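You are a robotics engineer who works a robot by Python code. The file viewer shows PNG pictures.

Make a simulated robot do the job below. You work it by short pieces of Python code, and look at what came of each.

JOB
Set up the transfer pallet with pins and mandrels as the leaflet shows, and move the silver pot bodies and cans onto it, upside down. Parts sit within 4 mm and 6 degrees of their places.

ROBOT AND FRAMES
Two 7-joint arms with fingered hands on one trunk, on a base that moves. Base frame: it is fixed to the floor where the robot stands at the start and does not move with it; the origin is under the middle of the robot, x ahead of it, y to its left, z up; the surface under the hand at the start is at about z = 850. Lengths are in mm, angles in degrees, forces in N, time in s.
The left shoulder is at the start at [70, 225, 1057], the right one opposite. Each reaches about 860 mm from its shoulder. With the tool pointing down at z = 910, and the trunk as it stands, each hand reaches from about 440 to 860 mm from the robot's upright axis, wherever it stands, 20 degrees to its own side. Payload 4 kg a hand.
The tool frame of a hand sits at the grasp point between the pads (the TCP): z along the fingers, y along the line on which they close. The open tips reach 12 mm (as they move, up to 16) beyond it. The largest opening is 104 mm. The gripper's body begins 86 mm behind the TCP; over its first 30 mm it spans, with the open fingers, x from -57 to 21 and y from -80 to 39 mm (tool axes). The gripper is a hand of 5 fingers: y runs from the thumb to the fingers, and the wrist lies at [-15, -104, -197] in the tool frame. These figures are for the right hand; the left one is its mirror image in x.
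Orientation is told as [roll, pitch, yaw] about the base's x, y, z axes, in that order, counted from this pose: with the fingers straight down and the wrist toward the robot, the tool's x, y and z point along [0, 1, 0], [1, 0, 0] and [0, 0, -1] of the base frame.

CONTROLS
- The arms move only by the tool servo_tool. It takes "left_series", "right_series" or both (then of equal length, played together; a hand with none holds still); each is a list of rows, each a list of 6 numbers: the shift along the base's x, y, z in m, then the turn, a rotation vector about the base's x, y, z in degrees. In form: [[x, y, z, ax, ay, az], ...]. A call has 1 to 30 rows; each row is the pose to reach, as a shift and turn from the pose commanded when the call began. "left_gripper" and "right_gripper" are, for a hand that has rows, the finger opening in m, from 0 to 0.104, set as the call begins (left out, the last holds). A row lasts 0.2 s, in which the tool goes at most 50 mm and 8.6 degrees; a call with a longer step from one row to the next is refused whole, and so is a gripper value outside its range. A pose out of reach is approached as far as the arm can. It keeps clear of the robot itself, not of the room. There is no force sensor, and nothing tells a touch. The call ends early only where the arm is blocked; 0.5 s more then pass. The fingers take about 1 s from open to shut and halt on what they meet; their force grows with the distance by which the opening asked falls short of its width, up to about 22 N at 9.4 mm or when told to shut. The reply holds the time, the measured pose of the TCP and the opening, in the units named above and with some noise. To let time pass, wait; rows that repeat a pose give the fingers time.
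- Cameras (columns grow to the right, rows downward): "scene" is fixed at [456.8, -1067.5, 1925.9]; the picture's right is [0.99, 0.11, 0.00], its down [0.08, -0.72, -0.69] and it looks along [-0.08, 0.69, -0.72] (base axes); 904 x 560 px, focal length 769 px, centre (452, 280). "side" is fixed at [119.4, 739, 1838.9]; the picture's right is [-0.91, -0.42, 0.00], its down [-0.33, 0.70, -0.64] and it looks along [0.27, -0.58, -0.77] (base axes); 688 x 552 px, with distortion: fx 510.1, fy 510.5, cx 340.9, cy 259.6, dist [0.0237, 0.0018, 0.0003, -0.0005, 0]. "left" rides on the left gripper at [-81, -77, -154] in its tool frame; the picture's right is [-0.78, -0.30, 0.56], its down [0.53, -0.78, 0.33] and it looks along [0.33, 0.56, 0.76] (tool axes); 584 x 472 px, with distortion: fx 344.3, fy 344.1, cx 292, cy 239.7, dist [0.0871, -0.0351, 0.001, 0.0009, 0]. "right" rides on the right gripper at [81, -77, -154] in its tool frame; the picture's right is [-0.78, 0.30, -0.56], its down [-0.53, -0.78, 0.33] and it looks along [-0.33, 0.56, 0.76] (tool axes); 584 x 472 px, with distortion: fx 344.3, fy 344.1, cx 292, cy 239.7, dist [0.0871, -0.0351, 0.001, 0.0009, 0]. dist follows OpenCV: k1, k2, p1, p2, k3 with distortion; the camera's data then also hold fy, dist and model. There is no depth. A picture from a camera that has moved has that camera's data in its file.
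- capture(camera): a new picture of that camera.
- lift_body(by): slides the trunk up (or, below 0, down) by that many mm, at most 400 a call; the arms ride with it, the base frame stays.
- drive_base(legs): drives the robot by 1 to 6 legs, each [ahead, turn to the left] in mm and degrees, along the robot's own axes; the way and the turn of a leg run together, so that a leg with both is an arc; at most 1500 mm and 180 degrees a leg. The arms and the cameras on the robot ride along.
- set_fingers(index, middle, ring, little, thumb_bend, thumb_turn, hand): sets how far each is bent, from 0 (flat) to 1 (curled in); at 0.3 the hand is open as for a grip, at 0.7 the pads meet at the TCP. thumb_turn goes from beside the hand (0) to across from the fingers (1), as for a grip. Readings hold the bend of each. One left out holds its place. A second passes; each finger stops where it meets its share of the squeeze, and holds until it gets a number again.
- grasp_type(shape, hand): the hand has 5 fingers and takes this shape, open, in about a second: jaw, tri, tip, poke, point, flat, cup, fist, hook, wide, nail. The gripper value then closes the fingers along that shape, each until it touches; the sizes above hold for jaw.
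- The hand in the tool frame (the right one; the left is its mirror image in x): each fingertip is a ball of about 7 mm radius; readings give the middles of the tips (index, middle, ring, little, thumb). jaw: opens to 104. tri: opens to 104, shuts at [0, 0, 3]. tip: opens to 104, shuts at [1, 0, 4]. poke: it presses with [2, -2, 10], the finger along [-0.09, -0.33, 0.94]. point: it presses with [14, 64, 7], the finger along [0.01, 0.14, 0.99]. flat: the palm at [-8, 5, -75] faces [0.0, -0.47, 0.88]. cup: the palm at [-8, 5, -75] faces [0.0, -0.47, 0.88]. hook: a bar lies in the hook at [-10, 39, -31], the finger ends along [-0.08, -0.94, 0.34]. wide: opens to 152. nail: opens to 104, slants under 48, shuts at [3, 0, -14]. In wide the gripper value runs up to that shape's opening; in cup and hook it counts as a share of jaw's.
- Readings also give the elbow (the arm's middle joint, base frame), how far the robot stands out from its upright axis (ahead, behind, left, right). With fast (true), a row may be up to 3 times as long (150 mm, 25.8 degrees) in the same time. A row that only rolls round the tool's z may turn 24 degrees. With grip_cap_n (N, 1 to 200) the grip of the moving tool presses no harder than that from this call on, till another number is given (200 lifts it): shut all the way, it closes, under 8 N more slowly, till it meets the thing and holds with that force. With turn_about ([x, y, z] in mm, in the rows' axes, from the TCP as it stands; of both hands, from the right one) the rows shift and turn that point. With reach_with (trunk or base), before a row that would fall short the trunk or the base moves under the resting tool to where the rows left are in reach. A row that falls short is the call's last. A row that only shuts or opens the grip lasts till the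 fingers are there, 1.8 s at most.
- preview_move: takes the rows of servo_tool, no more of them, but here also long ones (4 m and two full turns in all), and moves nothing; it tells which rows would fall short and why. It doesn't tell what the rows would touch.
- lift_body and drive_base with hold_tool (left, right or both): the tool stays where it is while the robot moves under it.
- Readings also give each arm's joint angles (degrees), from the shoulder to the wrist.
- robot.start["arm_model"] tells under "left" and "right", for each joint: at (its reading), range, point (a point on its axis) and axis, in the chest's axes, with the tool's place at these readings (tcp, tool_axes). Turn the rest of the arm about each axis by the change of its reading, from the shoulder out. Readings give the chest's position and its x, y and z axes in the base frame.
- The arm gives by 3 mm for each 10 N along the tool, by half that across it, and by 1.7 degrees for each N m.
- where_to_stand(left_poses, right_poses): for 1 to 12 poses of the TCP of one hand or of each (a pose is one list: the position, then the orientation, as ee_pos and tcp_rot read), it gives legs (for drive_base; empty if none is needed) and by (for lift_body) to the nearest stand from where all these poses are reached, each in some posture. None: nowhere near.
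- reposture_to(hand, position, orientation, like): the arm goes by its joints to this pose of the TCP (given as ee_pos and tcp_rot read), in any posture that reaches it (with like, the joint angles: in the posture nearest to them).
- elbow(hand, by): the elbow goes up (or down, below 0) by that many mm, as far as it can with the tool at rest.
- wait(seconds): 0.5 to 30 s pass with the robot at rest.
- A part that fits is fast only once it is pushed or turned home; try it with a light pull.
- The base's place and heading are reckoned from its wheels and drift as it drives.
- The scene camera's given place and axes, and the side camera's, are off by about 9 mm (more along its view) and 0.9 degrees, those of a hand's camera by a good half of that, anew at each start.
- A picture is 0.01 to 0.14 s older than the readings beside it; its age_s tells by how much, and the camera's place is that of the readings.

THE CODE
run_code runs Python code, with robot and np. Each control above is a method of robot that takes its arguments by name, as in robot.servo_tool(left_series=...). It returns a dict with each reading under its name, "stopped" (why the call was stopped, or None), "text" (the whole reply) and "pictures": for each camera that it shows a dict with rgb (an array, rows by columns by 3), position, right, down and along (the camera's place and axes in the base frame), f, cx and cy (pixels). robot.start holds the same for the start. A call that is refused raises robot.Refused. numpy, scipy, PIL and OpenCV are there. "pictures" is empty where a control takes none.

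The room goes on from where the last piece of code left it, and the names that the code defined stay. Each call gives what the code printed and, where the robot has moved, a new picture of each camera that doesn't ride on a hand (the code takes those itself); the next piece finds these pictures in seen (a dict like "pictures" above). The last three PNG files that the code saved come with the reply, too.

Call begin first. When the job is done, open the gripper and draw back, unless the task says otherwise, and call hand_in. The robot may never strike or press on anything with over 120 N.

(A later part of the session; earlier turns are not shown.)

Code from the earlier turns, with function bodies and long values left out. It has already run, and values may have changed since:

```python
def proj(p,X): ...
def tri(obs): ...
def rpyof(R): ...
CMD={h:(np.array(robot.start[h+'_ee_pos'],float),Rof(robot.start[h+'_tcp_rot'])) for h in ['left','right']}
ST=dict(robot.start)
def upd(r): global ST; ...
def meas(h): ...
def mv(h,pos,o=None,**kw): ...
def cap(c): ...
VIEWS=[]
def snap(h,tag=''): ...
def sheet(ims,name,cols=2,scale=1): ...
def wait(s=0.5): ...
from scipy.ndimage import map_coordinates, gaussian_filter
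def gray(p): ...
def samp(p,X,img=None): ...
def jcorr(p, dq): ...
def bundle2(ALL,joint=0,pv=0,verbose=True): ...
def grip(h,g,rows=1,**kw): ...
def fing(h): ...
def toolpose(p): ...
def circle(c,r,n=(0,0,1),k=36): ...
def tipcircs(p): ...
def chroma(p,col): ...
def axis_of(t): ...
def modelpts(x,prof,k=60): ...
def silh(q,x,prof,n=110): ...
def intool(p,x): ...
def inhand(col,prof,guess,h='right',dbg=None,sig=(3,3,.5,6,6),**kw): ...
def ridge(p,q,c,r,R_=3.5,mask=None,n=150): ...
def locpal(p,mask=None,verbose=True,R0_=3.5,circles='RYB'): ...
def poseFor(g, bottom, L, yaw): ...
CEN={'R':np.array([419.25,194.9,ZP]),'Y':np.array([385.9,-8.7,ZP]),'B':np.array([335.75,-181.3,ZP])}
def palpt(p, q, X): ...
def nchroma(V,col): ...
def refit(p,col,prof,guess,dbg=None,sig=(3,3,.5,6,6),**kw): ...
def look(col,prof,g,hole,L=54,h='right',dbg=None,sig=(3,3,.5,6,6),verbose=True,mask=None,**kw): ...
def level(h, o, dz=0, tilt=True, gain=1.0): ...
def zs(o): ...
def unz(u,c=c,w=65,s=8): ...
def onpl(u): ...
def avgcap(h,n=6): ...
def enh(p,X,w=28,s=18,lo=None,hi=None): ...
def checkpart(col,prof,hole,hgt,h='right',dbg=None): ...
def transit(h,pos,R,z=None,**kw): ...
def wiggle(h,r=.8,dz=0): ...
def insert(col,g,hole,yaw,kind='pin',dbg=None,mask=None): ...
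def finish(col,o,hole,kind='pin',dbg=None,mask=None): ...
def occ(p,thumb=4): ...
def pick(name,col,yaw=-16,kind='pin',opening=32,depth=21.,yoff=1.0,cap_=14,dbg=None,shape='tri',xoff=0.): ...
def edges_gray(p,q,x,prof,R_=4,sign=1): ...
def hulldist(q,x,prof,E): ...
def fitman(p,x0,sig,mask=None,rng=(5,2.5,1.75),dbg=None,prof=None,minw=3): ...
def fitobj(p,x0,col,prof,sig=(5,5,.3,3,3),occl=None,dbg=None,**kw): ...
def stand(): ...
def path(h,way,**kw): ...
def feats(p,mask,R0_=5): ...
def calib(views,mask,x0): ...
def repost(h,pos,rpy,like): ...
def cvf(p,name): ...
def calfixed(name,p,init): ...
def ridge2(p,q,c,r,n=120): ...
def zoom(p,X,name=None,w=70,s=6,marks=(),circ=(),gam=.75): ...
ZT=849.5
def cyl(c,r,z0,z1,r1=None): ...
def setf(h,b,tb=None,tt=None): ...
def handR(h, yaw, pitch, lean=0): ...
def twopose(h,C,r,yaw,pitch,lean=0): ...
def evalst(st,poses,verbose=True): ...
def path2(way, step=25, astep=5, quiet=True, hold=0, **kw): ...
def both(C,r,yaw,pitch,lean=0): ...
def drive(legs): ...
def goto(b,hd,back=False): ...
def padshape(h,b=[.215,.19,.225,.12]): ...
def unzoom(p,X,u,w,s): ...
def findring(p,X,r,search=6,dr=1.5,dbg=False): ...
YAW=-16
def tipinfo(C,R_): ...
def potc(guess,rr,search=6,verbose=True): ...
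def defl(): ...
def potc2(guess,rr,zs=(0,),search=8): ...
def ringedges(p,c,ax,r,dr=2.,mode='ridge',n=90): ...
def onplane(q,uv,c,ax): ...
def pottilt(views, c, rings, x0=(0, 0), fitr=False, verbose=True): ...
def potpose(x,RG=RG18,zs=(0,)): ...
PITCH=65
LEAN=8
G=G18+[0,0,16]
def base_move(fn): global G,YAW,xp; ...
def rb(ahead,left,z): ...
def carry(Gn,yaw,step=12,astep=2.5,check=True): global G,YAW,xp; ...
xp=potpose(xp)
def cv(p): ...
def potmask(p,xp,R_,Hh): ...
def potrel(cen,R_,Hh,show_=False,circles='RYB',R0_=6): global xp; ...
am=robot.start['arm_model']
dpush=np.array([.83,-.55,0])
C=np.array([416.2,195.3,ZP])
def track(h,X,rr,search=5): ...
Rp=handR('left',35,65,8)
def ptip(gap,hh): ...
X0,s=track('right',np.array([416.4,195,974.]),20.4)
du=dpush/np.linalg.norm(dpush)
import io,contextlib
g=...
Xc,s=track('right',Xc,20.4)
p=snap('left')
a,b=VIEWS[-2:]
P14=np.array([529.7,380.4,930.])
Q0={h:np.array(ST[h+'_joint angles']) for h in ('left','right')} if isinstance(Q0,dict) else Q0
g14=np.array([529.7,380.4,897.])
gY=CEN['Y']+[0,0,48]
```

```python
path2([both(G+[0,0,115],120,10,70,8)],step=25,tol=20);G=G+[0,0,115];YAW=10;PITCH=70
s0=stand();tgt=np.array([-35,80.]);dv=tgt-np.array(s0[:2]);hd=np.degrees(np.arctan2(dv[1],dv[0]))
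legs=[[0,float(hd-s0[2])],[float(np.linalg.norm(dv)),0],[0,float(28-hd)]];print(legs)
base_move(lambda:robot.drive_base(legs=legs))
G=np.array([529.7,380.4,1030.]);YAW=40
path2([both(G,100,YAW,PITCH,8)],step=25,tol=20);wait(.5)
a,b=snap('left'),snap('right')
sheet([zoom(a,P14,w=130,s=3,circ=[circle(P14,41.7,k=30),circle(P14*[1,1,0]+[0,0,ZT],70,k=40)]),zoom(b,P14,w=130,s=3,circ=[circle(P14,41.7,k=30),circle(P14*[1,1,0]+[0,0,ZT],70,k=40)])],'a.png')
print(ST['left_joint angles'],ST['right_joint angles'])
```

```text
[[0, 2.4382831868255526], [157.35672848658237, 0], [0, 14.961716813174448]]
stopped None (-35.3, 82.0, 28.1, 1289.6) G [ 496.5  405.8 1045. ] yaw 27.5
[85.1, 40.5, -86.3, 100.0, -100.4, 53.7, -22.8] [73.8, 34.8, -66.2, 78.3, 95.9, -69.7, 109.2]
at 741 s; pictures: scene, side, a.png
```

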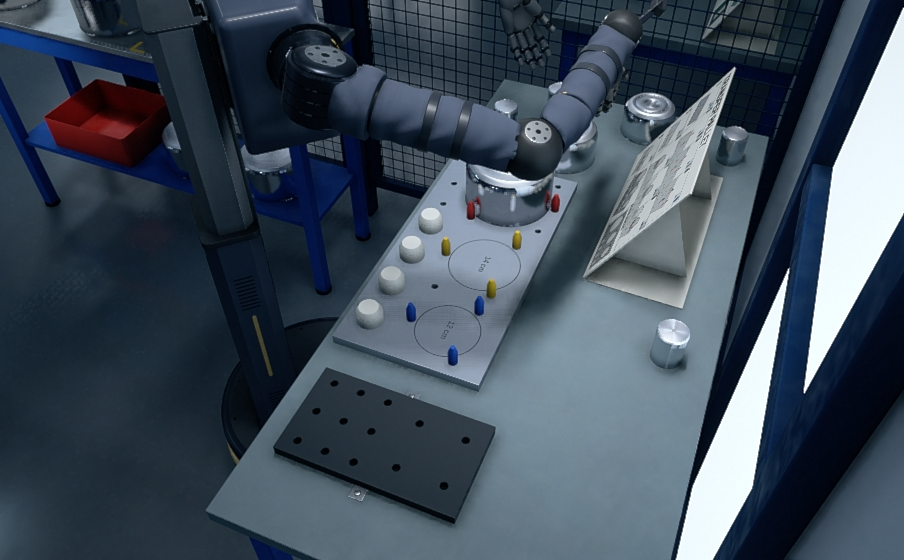

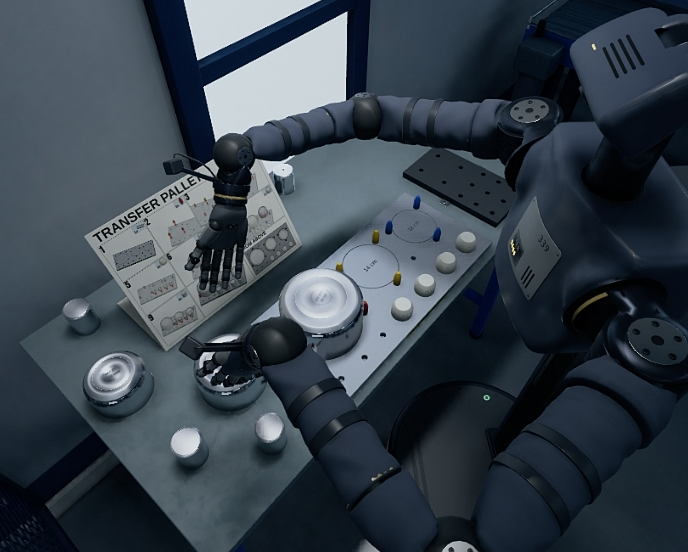

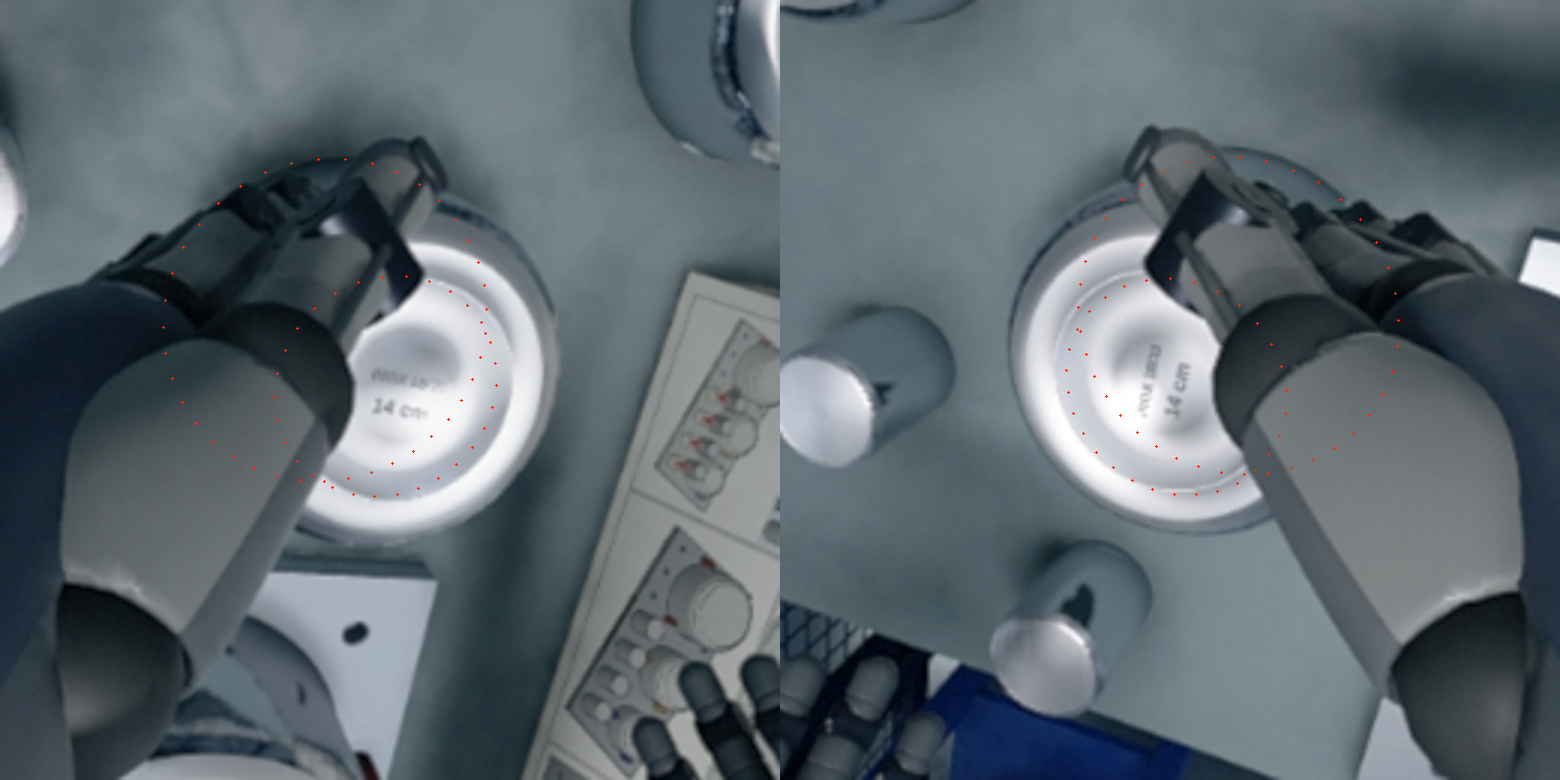

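```python
def findedge(p,X,r,search=8,dr=2,mask=None):
    q=cv(p);a=np.linspace(0,2*np.pi,90,endpoint=False);dirs=np.c_[np.cos(a),np.sin(a)]
    s=3;W=search+r+dr+5;gx,gy=np.meshgrid(np.arange(-W,W,1/s),np.arange(-W,W,1/s))
    P=np.nan_to_num(samp(q,X+np.stack([gx,gy,0*gx],-1),gray(p)))
    Gx=gaussian_filter(P,1.6,order=(0,1))*s;Gy=gaussian_filter(P,1.6,order=(1,0))*s
    def sc(cx,cy,rr):
        co=[(np.asarray(cy)[...,None]+dirs[:,1]*rr+W)*s,(np.asarray(cx)[...,None]+dirs[:,0]*rr+W)*s]
        ax,ay=map_coordinates(Gx,co,order=1),map_coordinates(Gy,co,order=1)
        rad=np.abs(ax*dirs[:,0]+ay*dirs[:,1]);tan=np.abs(-ax*dirs[:,1]+ay*dirs[:,0])
        return np.tanh(np.clip(rad-1.5*tan,0,None)/10).mean(-1)
    cs=np.arange(-search,search+.1,.5);cx,cy=np.meshgrid(cs,cs);best=(-1,)
    for rr in np.arange(r-dr,r+dr+.01,.5):
        S=sc(cx,cy,rr);i=np.unravel_index(S.argmax(),S.shape)
        if S.max()>best[0]: best=(S.max(),cx[i],cy[i],rr)
    from scipy.optimize import minimize
    o=minimize(lambda t:-sc(t[0],t[1],t[2]),best[1:],method='Nelder-Mead',options=dict(initial_simplex=np.array(best[1:])+np.r_[np.zeros((1,3)),np.eye(3)*.4]))
    c=X+np.r_[o.x[:2],0];return dict(X=c,uv=proj(q,c),r=o.x[2],score=-o.fun)
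G=np.array([532.,383,965.])
path2([both(G,95,YAW,PITCH,8)],step=20,tol=20);wait(.5)
a,b=snap('left'),snap('right')
ds=[findedge(v,P14+[3,3,0],44,search=9,dr=3) for v in (a,b)];print(ds)
T,e=tri([(cv(a),ds[0]['uv']),(cv(b),ds[1]['uv'])]);print(T,e)
ds=[findedge(v,T,44,search=3,dr=3) for v in (a,b)];print(ds)
print([findedge(v,T,57,search=2,dr=4) for v in (a,b)])
cc=[circle(T,ds[0]['r'],k=30),circle(T*[1,1,0]+[0,0,ZT],70,k=40)]
sheet([zoom(v,T,w=130,s=3,circ=cc,gam=1.5) for v in (a,b)],'a.png')
```

```text
[{'X': array([538.1, 376.9, 930. ]), 'uv': array([289.1, 231.2]), 'r': np.float64(42.44549978258361), 'score': np.float64(0.8439043857349346)}, {'X': array([533. , 384.1, 930. ]), 'uv': array([287.6, 241.1]), 'r': np.float64(42.43013316097322), 'score': np.float64(0.7835856400150341)}]
[535.8 380.6 937.1] [array([ 0.3, -0.3]), array([0.3, 0.3])]
[{'X': array([535.5, 380.3, 937.1]), 'uv': array([289.1, 231.2]), 'r': np.float64(41.34643431735442), 'score': np.float64(0.84471998023415)}, {'X': array([536.2, 380.9, 937.1]), 'uv': array([287.6, 241.1]), 'r': np.float64(41.31982131822789), 'score': np.float64(0.7861769984089744)}]
[{'X': array([535.5, 379.1, 937.1]), 'uv': array([289.1, 232.4]), 'r': np.float64(53.49078360359297), 'score': np.float64(0.7610642032935361)}, {'X': array([535.6, 381.2, 937.1]), 'uv': array([287.3, 241.7]), 'r': np.float64(53.716655762772646), 'score': np.float64(0.7753904962597823)}]
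at 743 s; pictures: scene, side, a.png
```

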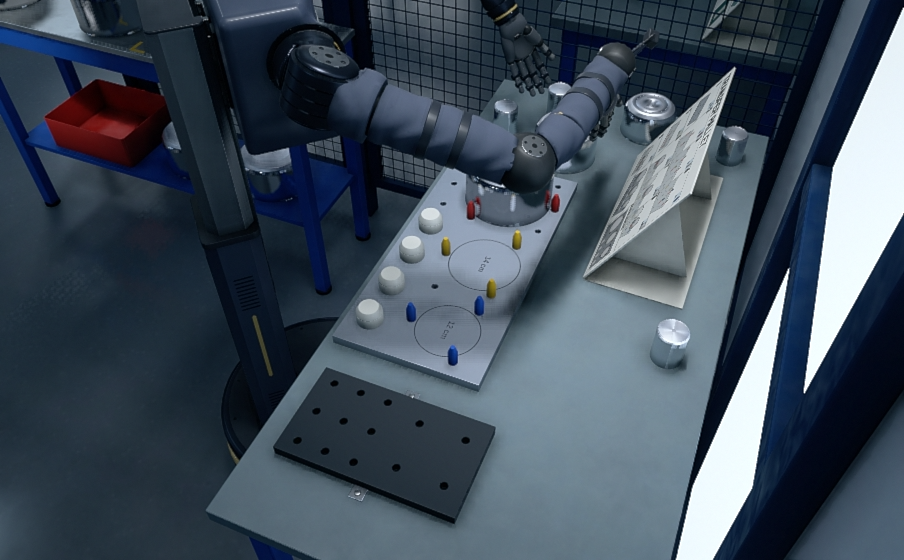

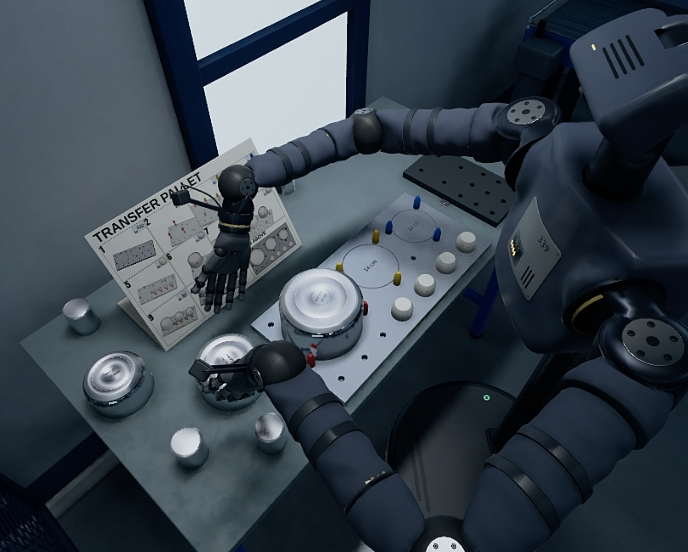

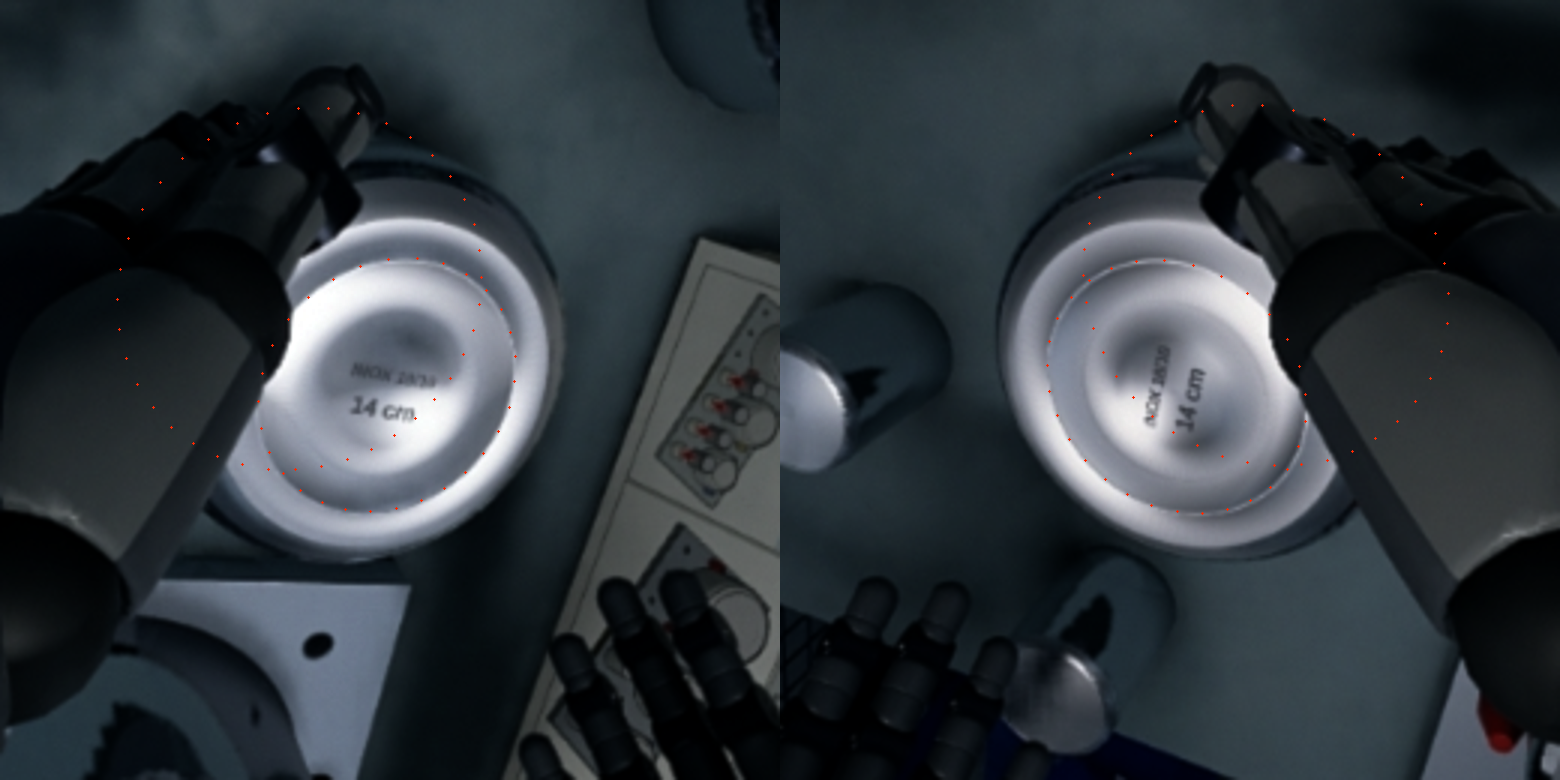

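```python
RG14=[(41.4,'edge'),(53.6,'edge')];RG=RG14
_findring=findring if '_findring' not in globals() else _findring
def findring(p,X,r,search=6,dr=1.5,dbg=False):
    return _findring(p,X,r,search,dr) if r<25 else findedge(p,X,r,search,max(dr,1.5))
xp=potpose(np.r_[T,0,0],RG14)
C14=np.array([xp[0],xp[1],ZT+1])
fw=np.array([np.cos(np.radians(YAW)),np.sin(np.radians(YAW)),0])
G=C14+fw*1.5+[0,0,46]
path2([both(G+[0,0,50],88,YAW,PITCH,8),both(G,88,YAW,PITCH,8)],step=15,tol=20);wait(.5)
xp=potpose(xp,RG14);C14=np.array([xp[0],xp[1],ZT+1]);tipinfo(C14,70)
a,b=VIEWS[-2:]
sheet([zoom(v,xp[:3],w=200,s=2) for v in (a,b)]+[zoom(cap('side'),xp[:3],w=100,s=4)],'a.png')
```

```text
pot top [535.8 380.6 937. ] px [289.  231.2] [287.6 241.1] r 41.43 41.33 score 0.8 0.8 res [ 0.3 -0.4]
  top [535.7 380.5 937.1] tilt fw,lat 1.05 -0.11 radii [41.44, 53.29] [[85, 58], [78, 67]]
  pot top [536.1 380.3 935.7] px [309.  259.4] [260.5 277.2] r 41.23 41.43 score 0.9 0.8 res [ 0.2 -0.2]
  top [536.1 379.9 936.6] tilt fw,lat 0.45 -0.26 radii [41.53, 53.4] [[90, 73], [89, 69]]
   left gap to wall [13.8  9.2 12.5 26.9] h [63.5 46.2 46.7 63.7] fw [ 21.4   3.8 -20. ] bend [0.0, 0.0, 0.0] arm defl -5.9 rot [ 0.2 -0.1  0.3]
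   right gap to wall [19.8 20.7 23.5 38.3] h [65.2 47.1 48.3 63.6] fw [ 19.9   4.6 -20.5] bend [0.01, 0.0, 0.0] arm defl -5.3 rot [-0.2 -0.2 -0.1]
at 745 s; pictures: scene, side, a.png
```

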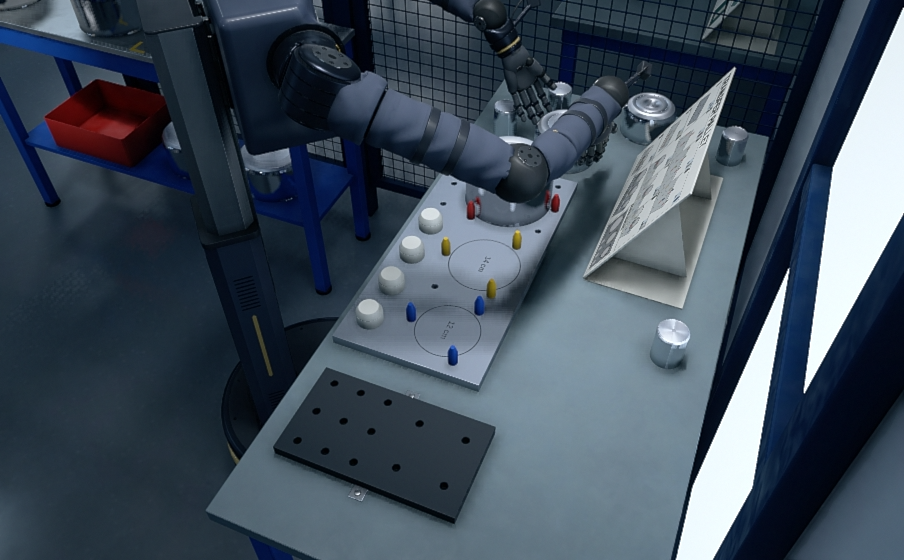

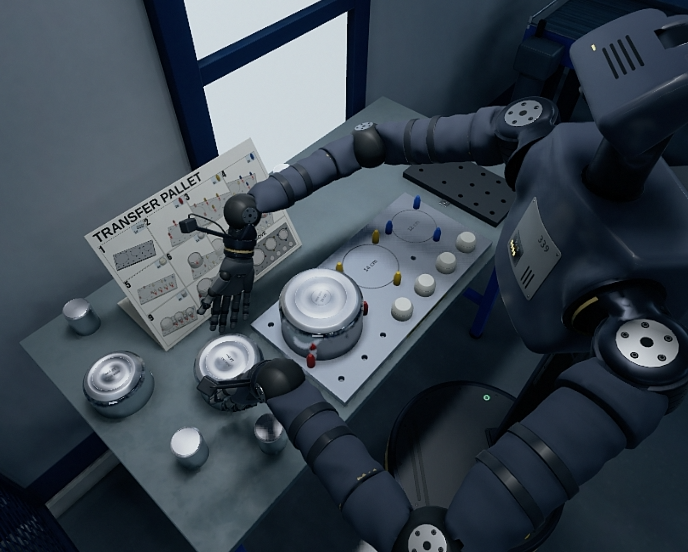

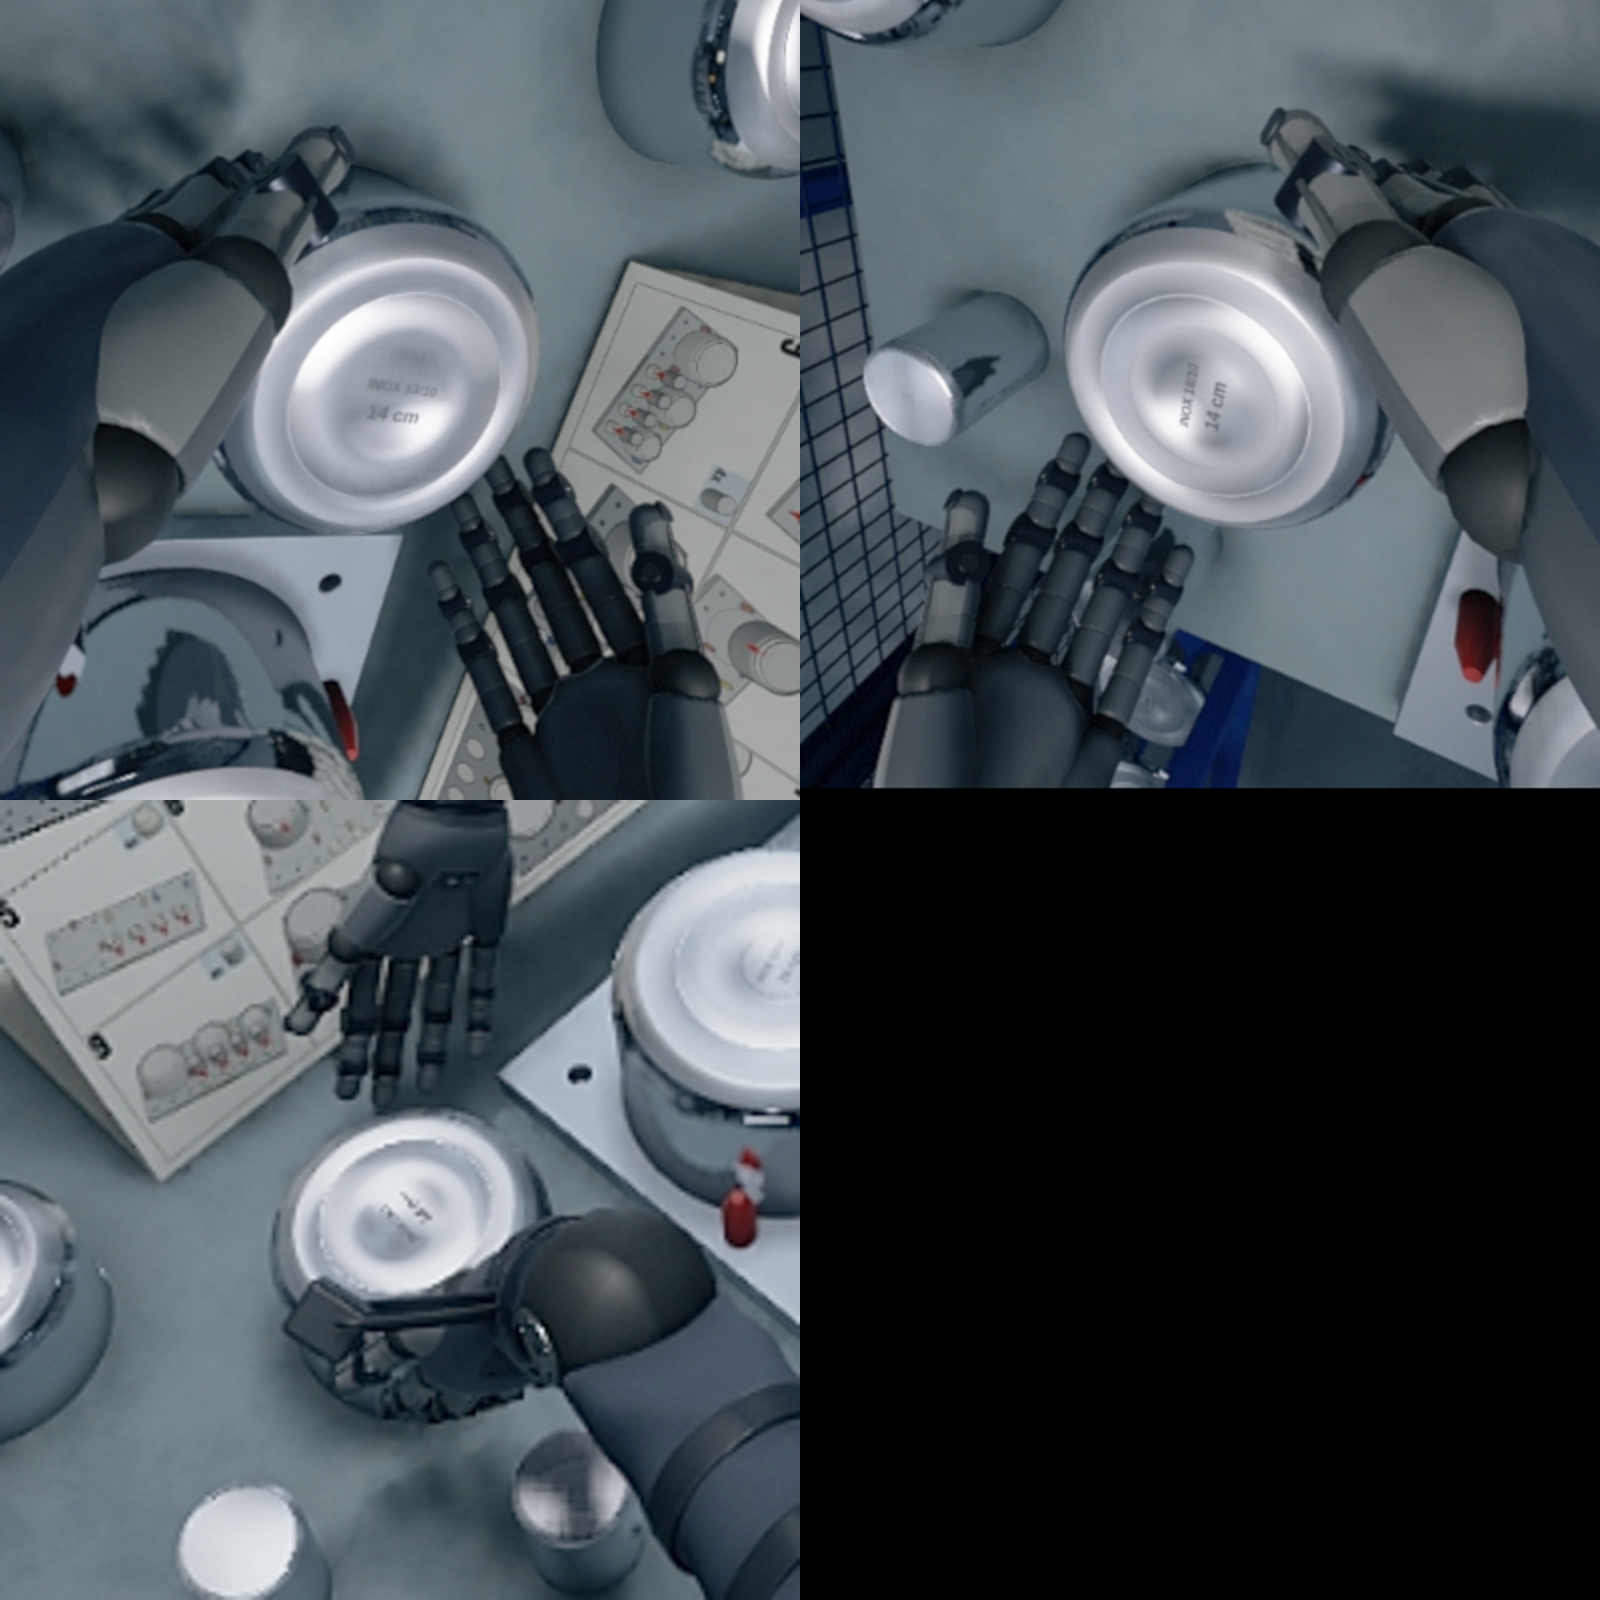

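```python
def resync(hs=('left','right')):
    for h in hs:
        p=cap(h);p['hand']=h;P,Rt=toolpose(p);print('  resync',h,P-CMD[h][0]);CMD[h]=(P,CMD[h][1])
resync()
G=C14+fw*1.0+[0,0,46]
path2([both(G,82,YAW,PITCH,8)],step=5,tol=20);wait(.5);tipinfo(C14,70)
path2([both(G,74,YAW,PITCH,8)],step=4,tol=20);wait(.5);tipinfo(C14,70)
path2([both(G,66,YAW,PITCH,8)],step=3,tol=30);wait(.5);xp=potpose(xp,RG14);tipinfo(np.r_[xp[:2],ZT+1],70)
```

```text
resync left [ 6.1 -2.6  1.9]
  resync right [ 5.2 -2.6  3.4]
   left gap to wall [15.1 11.4 15.6 30.6] h [61.6 44.3 44.8 61.8] fw [ 17.6   0.  -23.8] bend [0.0, 0.0, 0.0] arm defl 2.8 rot [ 0.3 -0.1  0.3]
   right gap to wall [ 8.3  9.4 13.2 29.5] h [60.9 42.8 44.  59.3] fw [ 17.3   1.9 -23.2] bend [0.01, 0.0, 0.0] arm defl 0.5 rot [-0.1 -0.1 -0.1]
   left gap to wall [ 8.   4.2  8.6 24.4] h [61.  43.7 44.1 61.1] fw [ 17.5  -0.1 -23.9] bend [0.0, 0.0, 0.0] arm defl 3.6 rot [ 0.3 -0.1  0.4]
   right gap to wall [ 0.7  1.6  5.7 22.8] h [59.8 41.7 43.  58.2] fw [ 17.3   1.9 -23.2] bend [0.01, 0.0, 0.0] arm defl 0.4 rot [-0.2 -0.1 -0.1]
  pot top [534.9 381.8 932.7] px [302.  246.8] [274.8 259.6] r 40.89 41.17 score 0.9 0.9 res [ 1.  -1.1]
  top [535.  381.4 933.5] tilt fw,lat 0.39 -0.52 radii [41.77, 53.6] [[89, 63], [84, 55]]
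   left gap to wall [ 0.6 -0.9  1.7 18.3] h [60.3 42.1 43.5 60.6] fw [ 16.9  -0.6 -24.5] bend [0.0, 0.0, 0.0] arm defl 5.1 rot [0.7 0.3 0.6]
   right gap to wall [ 6.3 -1.1  2.5 19.6] h [59.8 41.4 43.1 58.4] fw [ 19.7   1.9 -22.6] bend [0.0, 0.0, 0.0] arm defl -1.8 rot [-0.5 -0.6 -0.3]
at 749 s; pictures: scene, side
```

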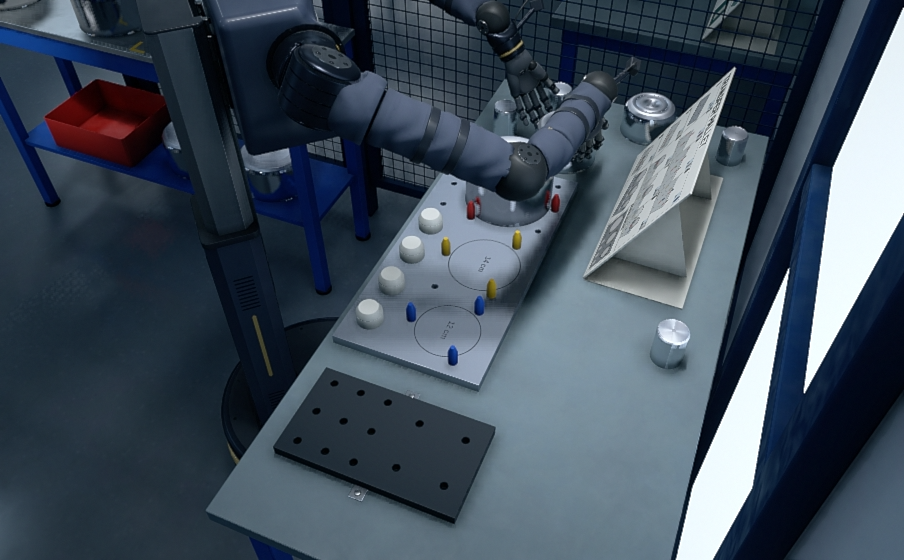

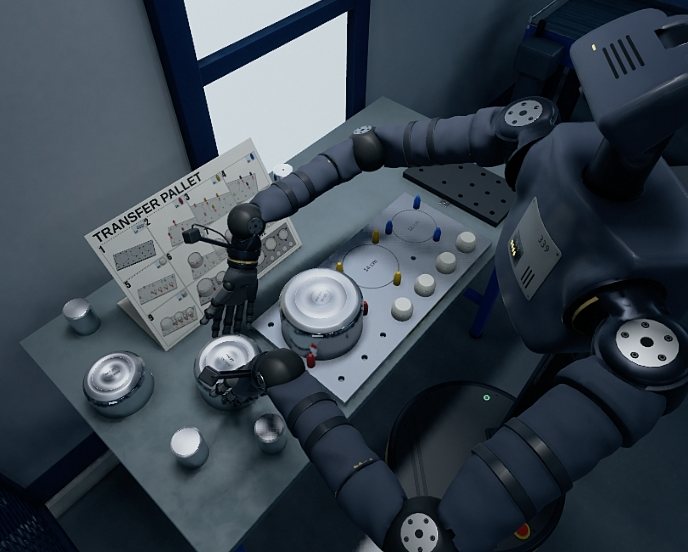

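```python
path2([both(G,74,YAW,PITCH,8)],step=4,tol=20);G=G+[0,0,4]+fw*1
path2([both(G,74,YAW,PITCH,8),both(G,63,YAW,PITCH,8)],step=3,tol=30);wait(.5)
for h in ('left','right'): upd(robot.set_fingers(index=.3,ring=.3,hand=h))
xp=potpose(xp,RG14);tipinfo(np.r_[xp[:2],ZT+1],70)
RSQ=49
path2([both(G,RSQ,YAW,PITCH,8)],step=3,tol=36);wait(.5)
xp=potpose(xp,RG14);tipinfo(np.r_[xp[:2],ZT+1],70);defl()
carry(G+[0,0,7],YAW)
```

```text
pot top [538.7 384.8 938.7] px [310.8 249.5] [267.5 262.9] r 42.68 42.16 score 0.9 0.8 res [ 0.3 -0.3]
  top [538.8 384.6 938.9] tilt fw,lat 2.1 0.88 radii [41.69, 53.48] [[90, 71], [88, 55]]
   left gap to wall [-0.9 -1.4 -2.6 23.5] h [66.1 48.4 53.7 64.9] fw [ 12.6  -1.9 -23.5] bend [0.03, 0.0, 0.07] arm defl 10.7 rot [1.8 1.5 1. ]
   right gap to wall [-1.9 -1.5 -2.  25.2] h [65.  48.9 53.  63.3] fw [  9.1  -1.9 -21. ] bend [0.03, 0.03, 0.06] arm defl -7.4 rot [-1.7 -1.4 -0.8]
  pot top [541.  384.8 936. ] px [305.4 247.2] [271.8 256.7] r 40.98 41.19 score 0.9 0.9 res [-0.  0.]
  top [541.  384.7 936.5] tilt fw,lat 1.41 -0.53 radii [41.67, 53.47] [[89, 68], [77, 65]]
   left gap to wall [-1.4 -2.1 -3.3 19.7] h [65.1 47.2 52.3 65.1] fw [ 13.2  -1.  -20.2] bend [0.0, 0.0, 0.04] arm defl 17.5 rot [3.1 2.4 1.7]
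   right gap to wall [-2.1 -2.5 -1.8 21.5] h [62.2 45.9 51.6 63.1] fw [  6.7  -4.9 -22.9] bend [0.0, 0.01, 0.03] arm defl -15.2 rot [-3.  -2.3 -1.4]
   left dP(fw,lat,z) [ 4.3 17.5 -5. ] dR [3.96, -0.16, 1.72] tips [[-10.1, 95.0, -23.2], [9.4, 106.1, -18.8], [25.6, 94.1, -19.9]]
   right dP(fw,lat,z) [  2.4 -15.2  -5.1] dR [-3.75, 0.18, -1.41] tips [[5.0, 95.3, -23.3], [-11.5, 105.6, -18.4], [-26.5, 94.0, -20.6]]
  pot top [542.2 383.8 943.3] px [305.8 246.3] [271.9 256.3] r 41.47 41.39 score 0.9 0.9 res [ 0.3 -0.3]
  top [542.1 383.7 943.6] tilt fw,lat 1.7 -0.07 radii [41.54, 53.22] [[89, 68], [82, 70]]
   left dP(fw,lat,z) [ 3.7 16.1 -4.3] dR [3.79, -0.07, 1.67] tips [[-10.1, 95.0, -23.2], [9.4, 106.1, -18.8], [25.6, 94.1, -19.9]]
   right dP(fw,lat,z) [  2.8 -15.   -7. ] dR [-3.78, 0.19, -1.49] tips [[5.0, 95.3, -23.3], [-11.5, 105.6, -18.4], [-26.5, 94.0, -20.6]]
  q [74.6, 30.8, -92.0, 89.7, -114.4, 46.8, -17.5] [64.9, 28.8, -72.6, 73.9, 86.4, -58.3, 109.2]
at 759 s; pictures: scene, side
```

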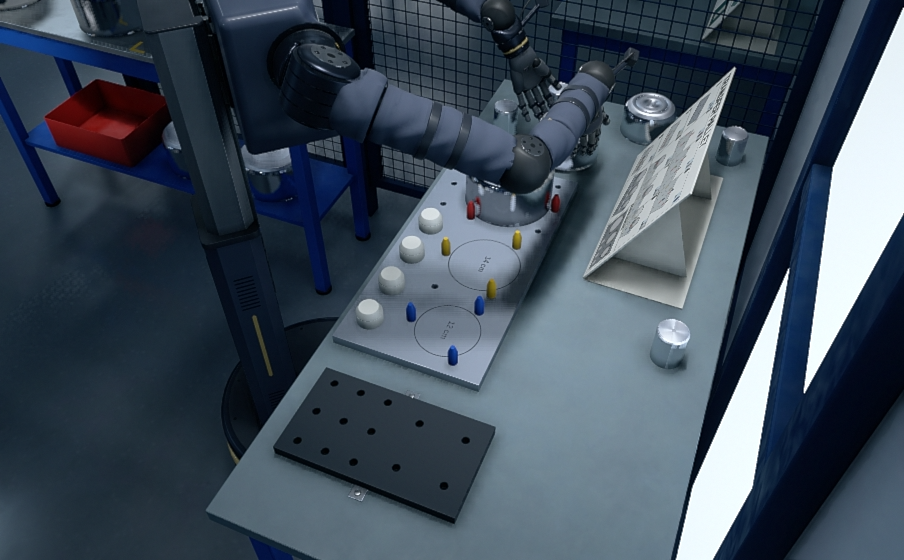

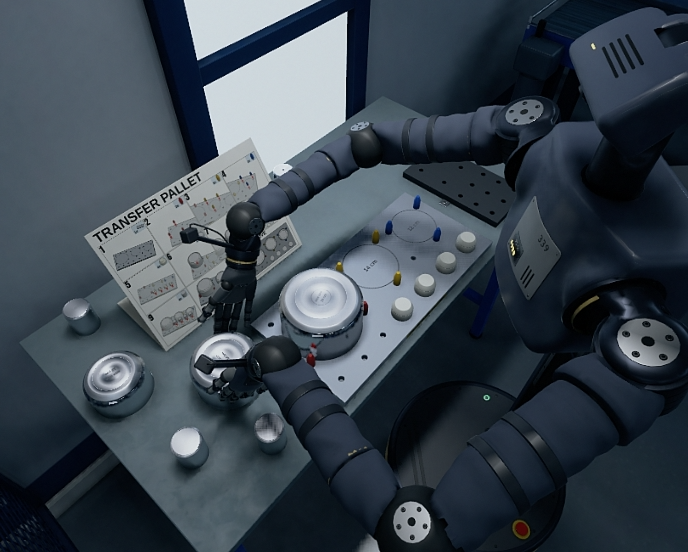

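```python
carry(G+[0,0,8],YAW);wait(2);xp=potpose(xp,RG)
if abs(xp[3])<3.5 and abs(xp[4])<3.5:
    carry(G+[0,0,45],YAW)
    if abs(xp[3])<3.5 and abs(xp[4])<3.5: carry(G+[0,0,95]-fw*15,YAW)
print(G,xp)
```

```text
pot top [542.4 384.1 949.2] px [305.9 246.6] [272.2 255.8] r 41.11 41.24 score 0.9 0.9 res [-0.7  0.7]
  top [542.4 384.1 949.9] tilt fw,lat 2.35 0.23 radii [41.59, 53.5] [[89, 80], [86, 66]]
   left dP(fw,lat,z) [ 5.  15.9 -6.7] dR [4.0, -0.11, 1.78] tips [[-10.1, 95.0, -23.2], [9.4, 106.1, -18.8], [25.6, 94.1, -19.9]]
   right dP(fw,lat,z) [  2.2 -15.9  -6.6] dR [-3.94, 0.17, -1.52] tips [[5.0, 95.3, -23.3], [-10.9, 106.0, -18.4], [-26.5, 94.0, -20.6]]
  q [75.2, 30.9, -91.7, 90.2, -113.9, 47.7, -17.3] [65.5, 29.1, -72.3, 74.7, 86.3, -59.0, 110.1]
  pot top [542.5 384.1 949.2] px [305.9 246.7] [272.2 255.8] r 41.5 41.59 score 0.9 0.9 res [-0.7  0.7]
  top [542.4 384.1 949.9] tilt fw,lat 2.34 0.3 radii [41.58, 53.5] [[89, 81], [86, 65]]
  pot top [541.4 385.1 996. ] px [305.5 246.3] [272.2 255.3] r 41.54 42.06 score 0.9 0.8 res [ 0.8 -0.8]
  top [541.6 385.  996.6] tilt fw,lat 2.58 -0.48 radii [41.48, 53.25] [[89, 68], [88, 67]]
   left dP(fw,lat,z) [ 3.6 16.  -6.4] dR [4.07, -0.08, 1.72] tips [[-11.9, 95.7, -21.7], [9.4, 106.1, -18.8], [25.6, 94.1, -19.9]]
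   right dP(fw,lat,z) [  3.3 -14.4  -4.5] dR [-3.92, 0.36, -1.6] tips [[5.2, 95.9, -23.4], [-11.4, 106.5, -19.6], [-25.7, 94.7, -19.0]]
  q [80.1, 31.8, -90.9, 92.9, -109.9, 51.3, -17.1] [69.1, 30.0, -70.7, 77.6, 87.1, -63.3, 113.3]
  pot top [ 530.   374.2 1090.9] px [305.7 246.2] [272.4 254.5] r 41.25 41.56 score 0.9 0.9 res [ 0.9 -0.9]
  top [ 529.9  374.2 1091.5] tilt fw,lat 2.5 0.09 radii [41.61, 53.39] [[89, 68], [85, 71]]
   left dP(fw,lat,z) [ 2.6 15.7 -5.3] dR [4.07, -0.11, 1.73] tips [[-11.1, 95.5, -23.2], [9.4, 106.1, -18.8], [25.6, 94.4, -20.4]]
   right dP(fw,lat,z) [  2.3 -14.5  -4.9] dR [-4.03, 0.31, -1.64] tips [[4.1, 95.9, -24.2], [-11.4, 106.5, -19.6], [-26.0, 94.8, -21.5]]
  q [89.2, 33.2, -86.9, 98.1, -102.6, 60.3, -15.0] [77.5, 32.7, -68.6, 84.2, 90.9, -71.1, 120.3]
[ 526.1  371.6 1055.5] [ 529.9  374.2 1091.5    1.9    1.7]
at 767 s; pictures: scene, side
```

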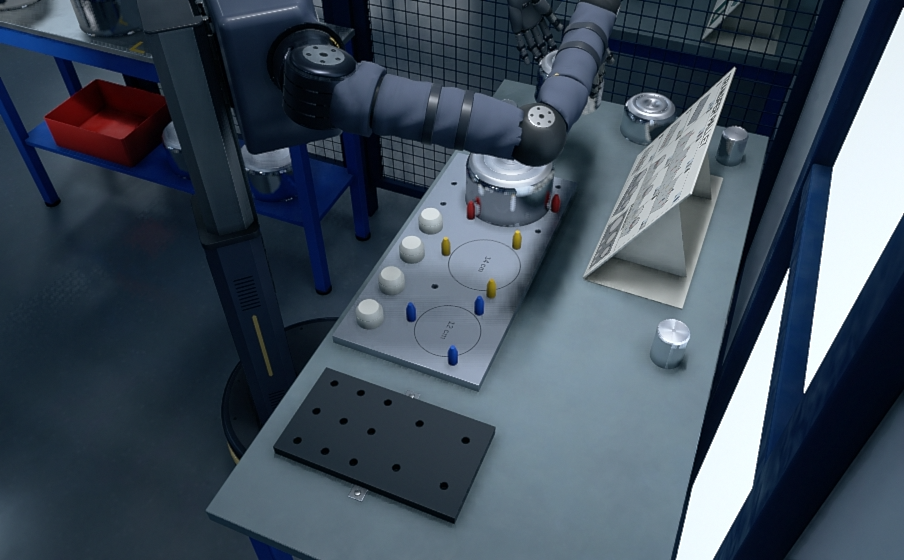

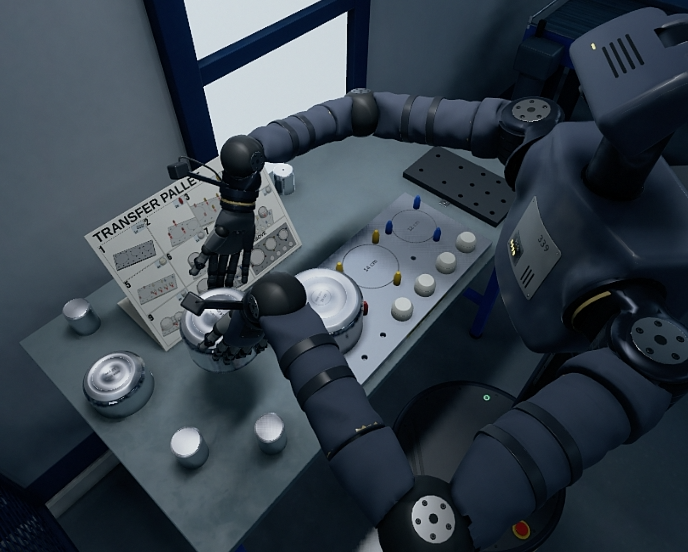

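```python
PITCH=68;carry(G+[0,0,8],34)
base_move(lambda:robot.drive_base(legs=[[-200,0],[0,-28]]))
xp=potpose(xp,RG);defl()
```

```text
pot top [ 531.1  372.8 1096.9] px [305.4 245.3] [271.8 254. ] r 41.45 41.3 score 1.0 0.9 res [ 1.4 -1.4]
  top [ 531.1  372.4 1098. ] tilt fw,lat 0.74 0.14 radii [41.72, 53.66] [[90, 78], [89, 67]]
   left dP(fw,lat,z) [ 3.4 15.3 -4.7] dR [3.99, -0.07, 1.8] tips [[-11.1, 95.0, -22.2], [9.4, 106.1, -18.8], [25.6, 94.4, -20.4]]
   right dP(fw,lat,z) [  4.1 -16.2  -6.3] dR [-4.2, 0.46, -1.45] tips [[4.1, 95.9, -24.2], [-11.4, 106.5, -19.6], [-26.0, 94.8, -21.5]]
  q [89.1, 34.4, -85.9, 97.4, -99.3, 59.1, -24.4] [77.6, 34.6, -69.2, 90.5, 85.6, -68.7, 130.6]
stopped None (-209.6, -12.4, 0.1, 1289.7) G [ 422.1  -20.3 1063.8] yaw 6.0
  pot top [ 434.   -18.1 1091.6] px [315.1 233.5] [271.7 239.7] r 41.43 42.99 score 0.2 0.3 res [-1.6  1.6]
  top [ 435.3  -17.4 1093. ] tilt fw,lat 1.79 2.56 radii [41.65, 53.44] [[22, 30], [34, 26]]
   left dP(fw,lat,z) [ 2.4 19.1 -5.3] dR [3.99, -0.18, 2.03] tips [[-9.5, 89.0, -15.7], [9.0, 101.4, -13.1], [21.9, 79.7, -8.3]]
   right dP(fw,lat,z) [  3.5 -12.   -5.3] dR [-3.94, 0.22, -1.37] tips [[2.1, 89.6, -17.0], [-12.4, 97.5, -11.2], [-19.6, 80.0, -8.1]]
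at 778 s; pictures: scene, side
```

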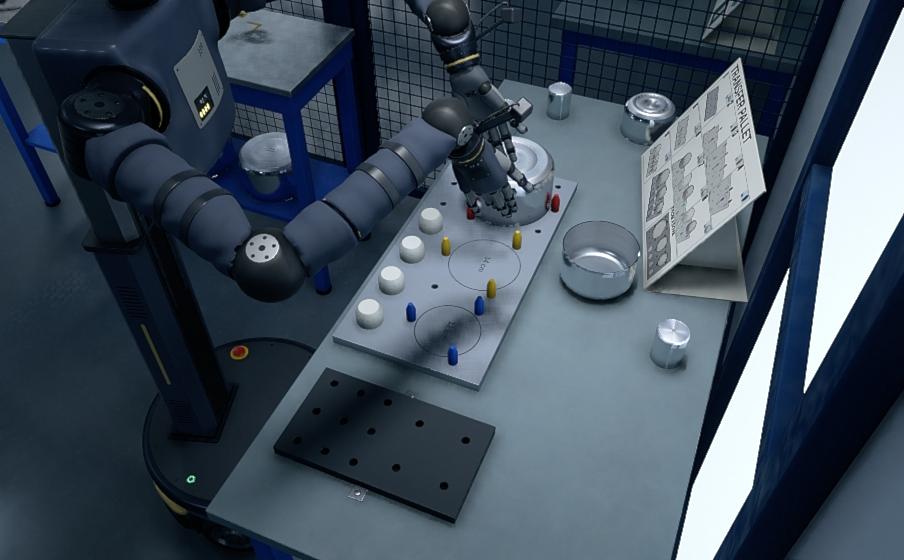

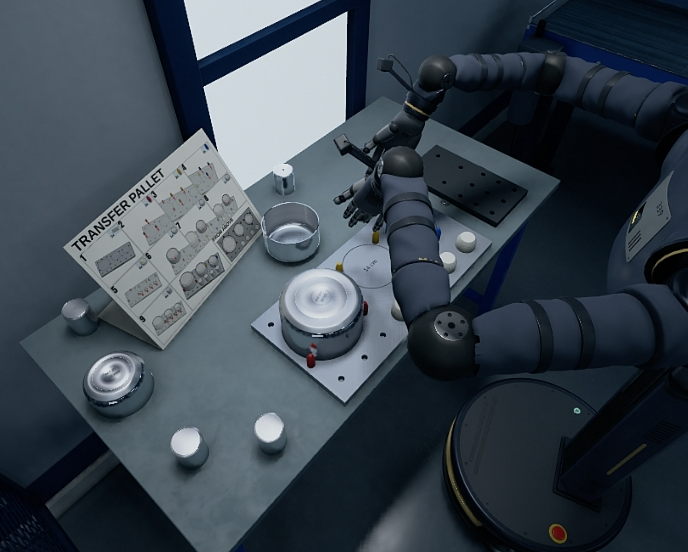

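```python
print(ST['text'] if 'text' in ST else ST.keys())
a,b=snap('left'),snap('right')
sheet([a['rgb'],b['rgb']],'a.png',2,1.35) if False else None
from PIL import Image
Image.fromarray(np.hstack([a['rgb'],b['rgb']])).resize((1752,708),Image.LANCZOS).save('a.png')
sc,sd=cap('scene'),cap('side')
Image.fromarray(np.hstack([np.array(Image.fromarray(sc['rgb'][40:400,320:790]).resize((940,720),Image.LANCZOS)),np.array(Image.fromarray(sd['rgb'][110:470,40:500]).resize((920,720),Image.LANCZOS))])).save('b.png')
for h in CMD: print(h,CMD[h][0],rpyof(CMD[h][1]),meas(h)[0],rpyof(meas(h)[1]))
```

```text
t: 776.7
left_ee_pos: [394.9, -7.1, 1147.8]
left_tcp_rot: [-44.5, 57.8, 56.7]
left_finger_gap: 39.7
left_shape: fingers
left_bend: [0.06, 0.02, 0.16, 0.0, 0.33, 0.05]
left_fingertips: [[-9.5, 89.0, -15.7], [9.0, 101.4, -13.1], [21.9, 79.7, -8.3], [55.0, 75.1, -37.1], [-40.1, 56.5, -46.8]]
left_joint angles: [89.1, 34.4, -85.9, 97.4, -99.3, 59.1, -24.4]
left_elbow: [143.0, 390.0, 1285.8]
right_ee_pos: [399.3, -31.2, 1144.8]
right_tcp_rot: [44.4, 58.0, -43.9]
right_finger_gap: 44.1
right_shape: fingers
right_bend: [0.06, 0.06, 0.14, 0.0, 0.34, 0.06]
right_fingertips: [[2.1, 89.6, -17.0], [-12.4, 97.5, -11.2], [-19.6, 80.0, -8.1], [-55.1, 76.9, -37.4], [41.0, 57.4, -47.1]]
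right_joint angles: [77.5, 34.7, -69.1, 90.7, 85.4, -68.4, 130.7]
right_elbow: [138.9, -406.4, 1235.5]
trunk travel left (down, up): [-784.0, 156.0]
robot x, y, heading: [-209.6, -12.4, 0.1]
stands out: [679.0, 270.0, 462.0, 475.0]
chest position: [-209.1, -9.7, 1289.7]
chest axes: [[1.0, 0.0036, 0.0], [-0.0036, 1.0, 0.0001], [0.0, -0.0001, 1.0]]
left [ 397.3  -25.8 1152. ] [-49.8  60.6  50.1] [ 394.9   -7.1 1147.8] [-44.5  57.8  56.7]
right [ 397.3  -21.8 1151.6] [ 49.8  60.6 -38.1] [ 399.3  -31.2 1144.8] [ 44.4  58.  -43.9]
at 778 s; pictures: a.png, b.png
```

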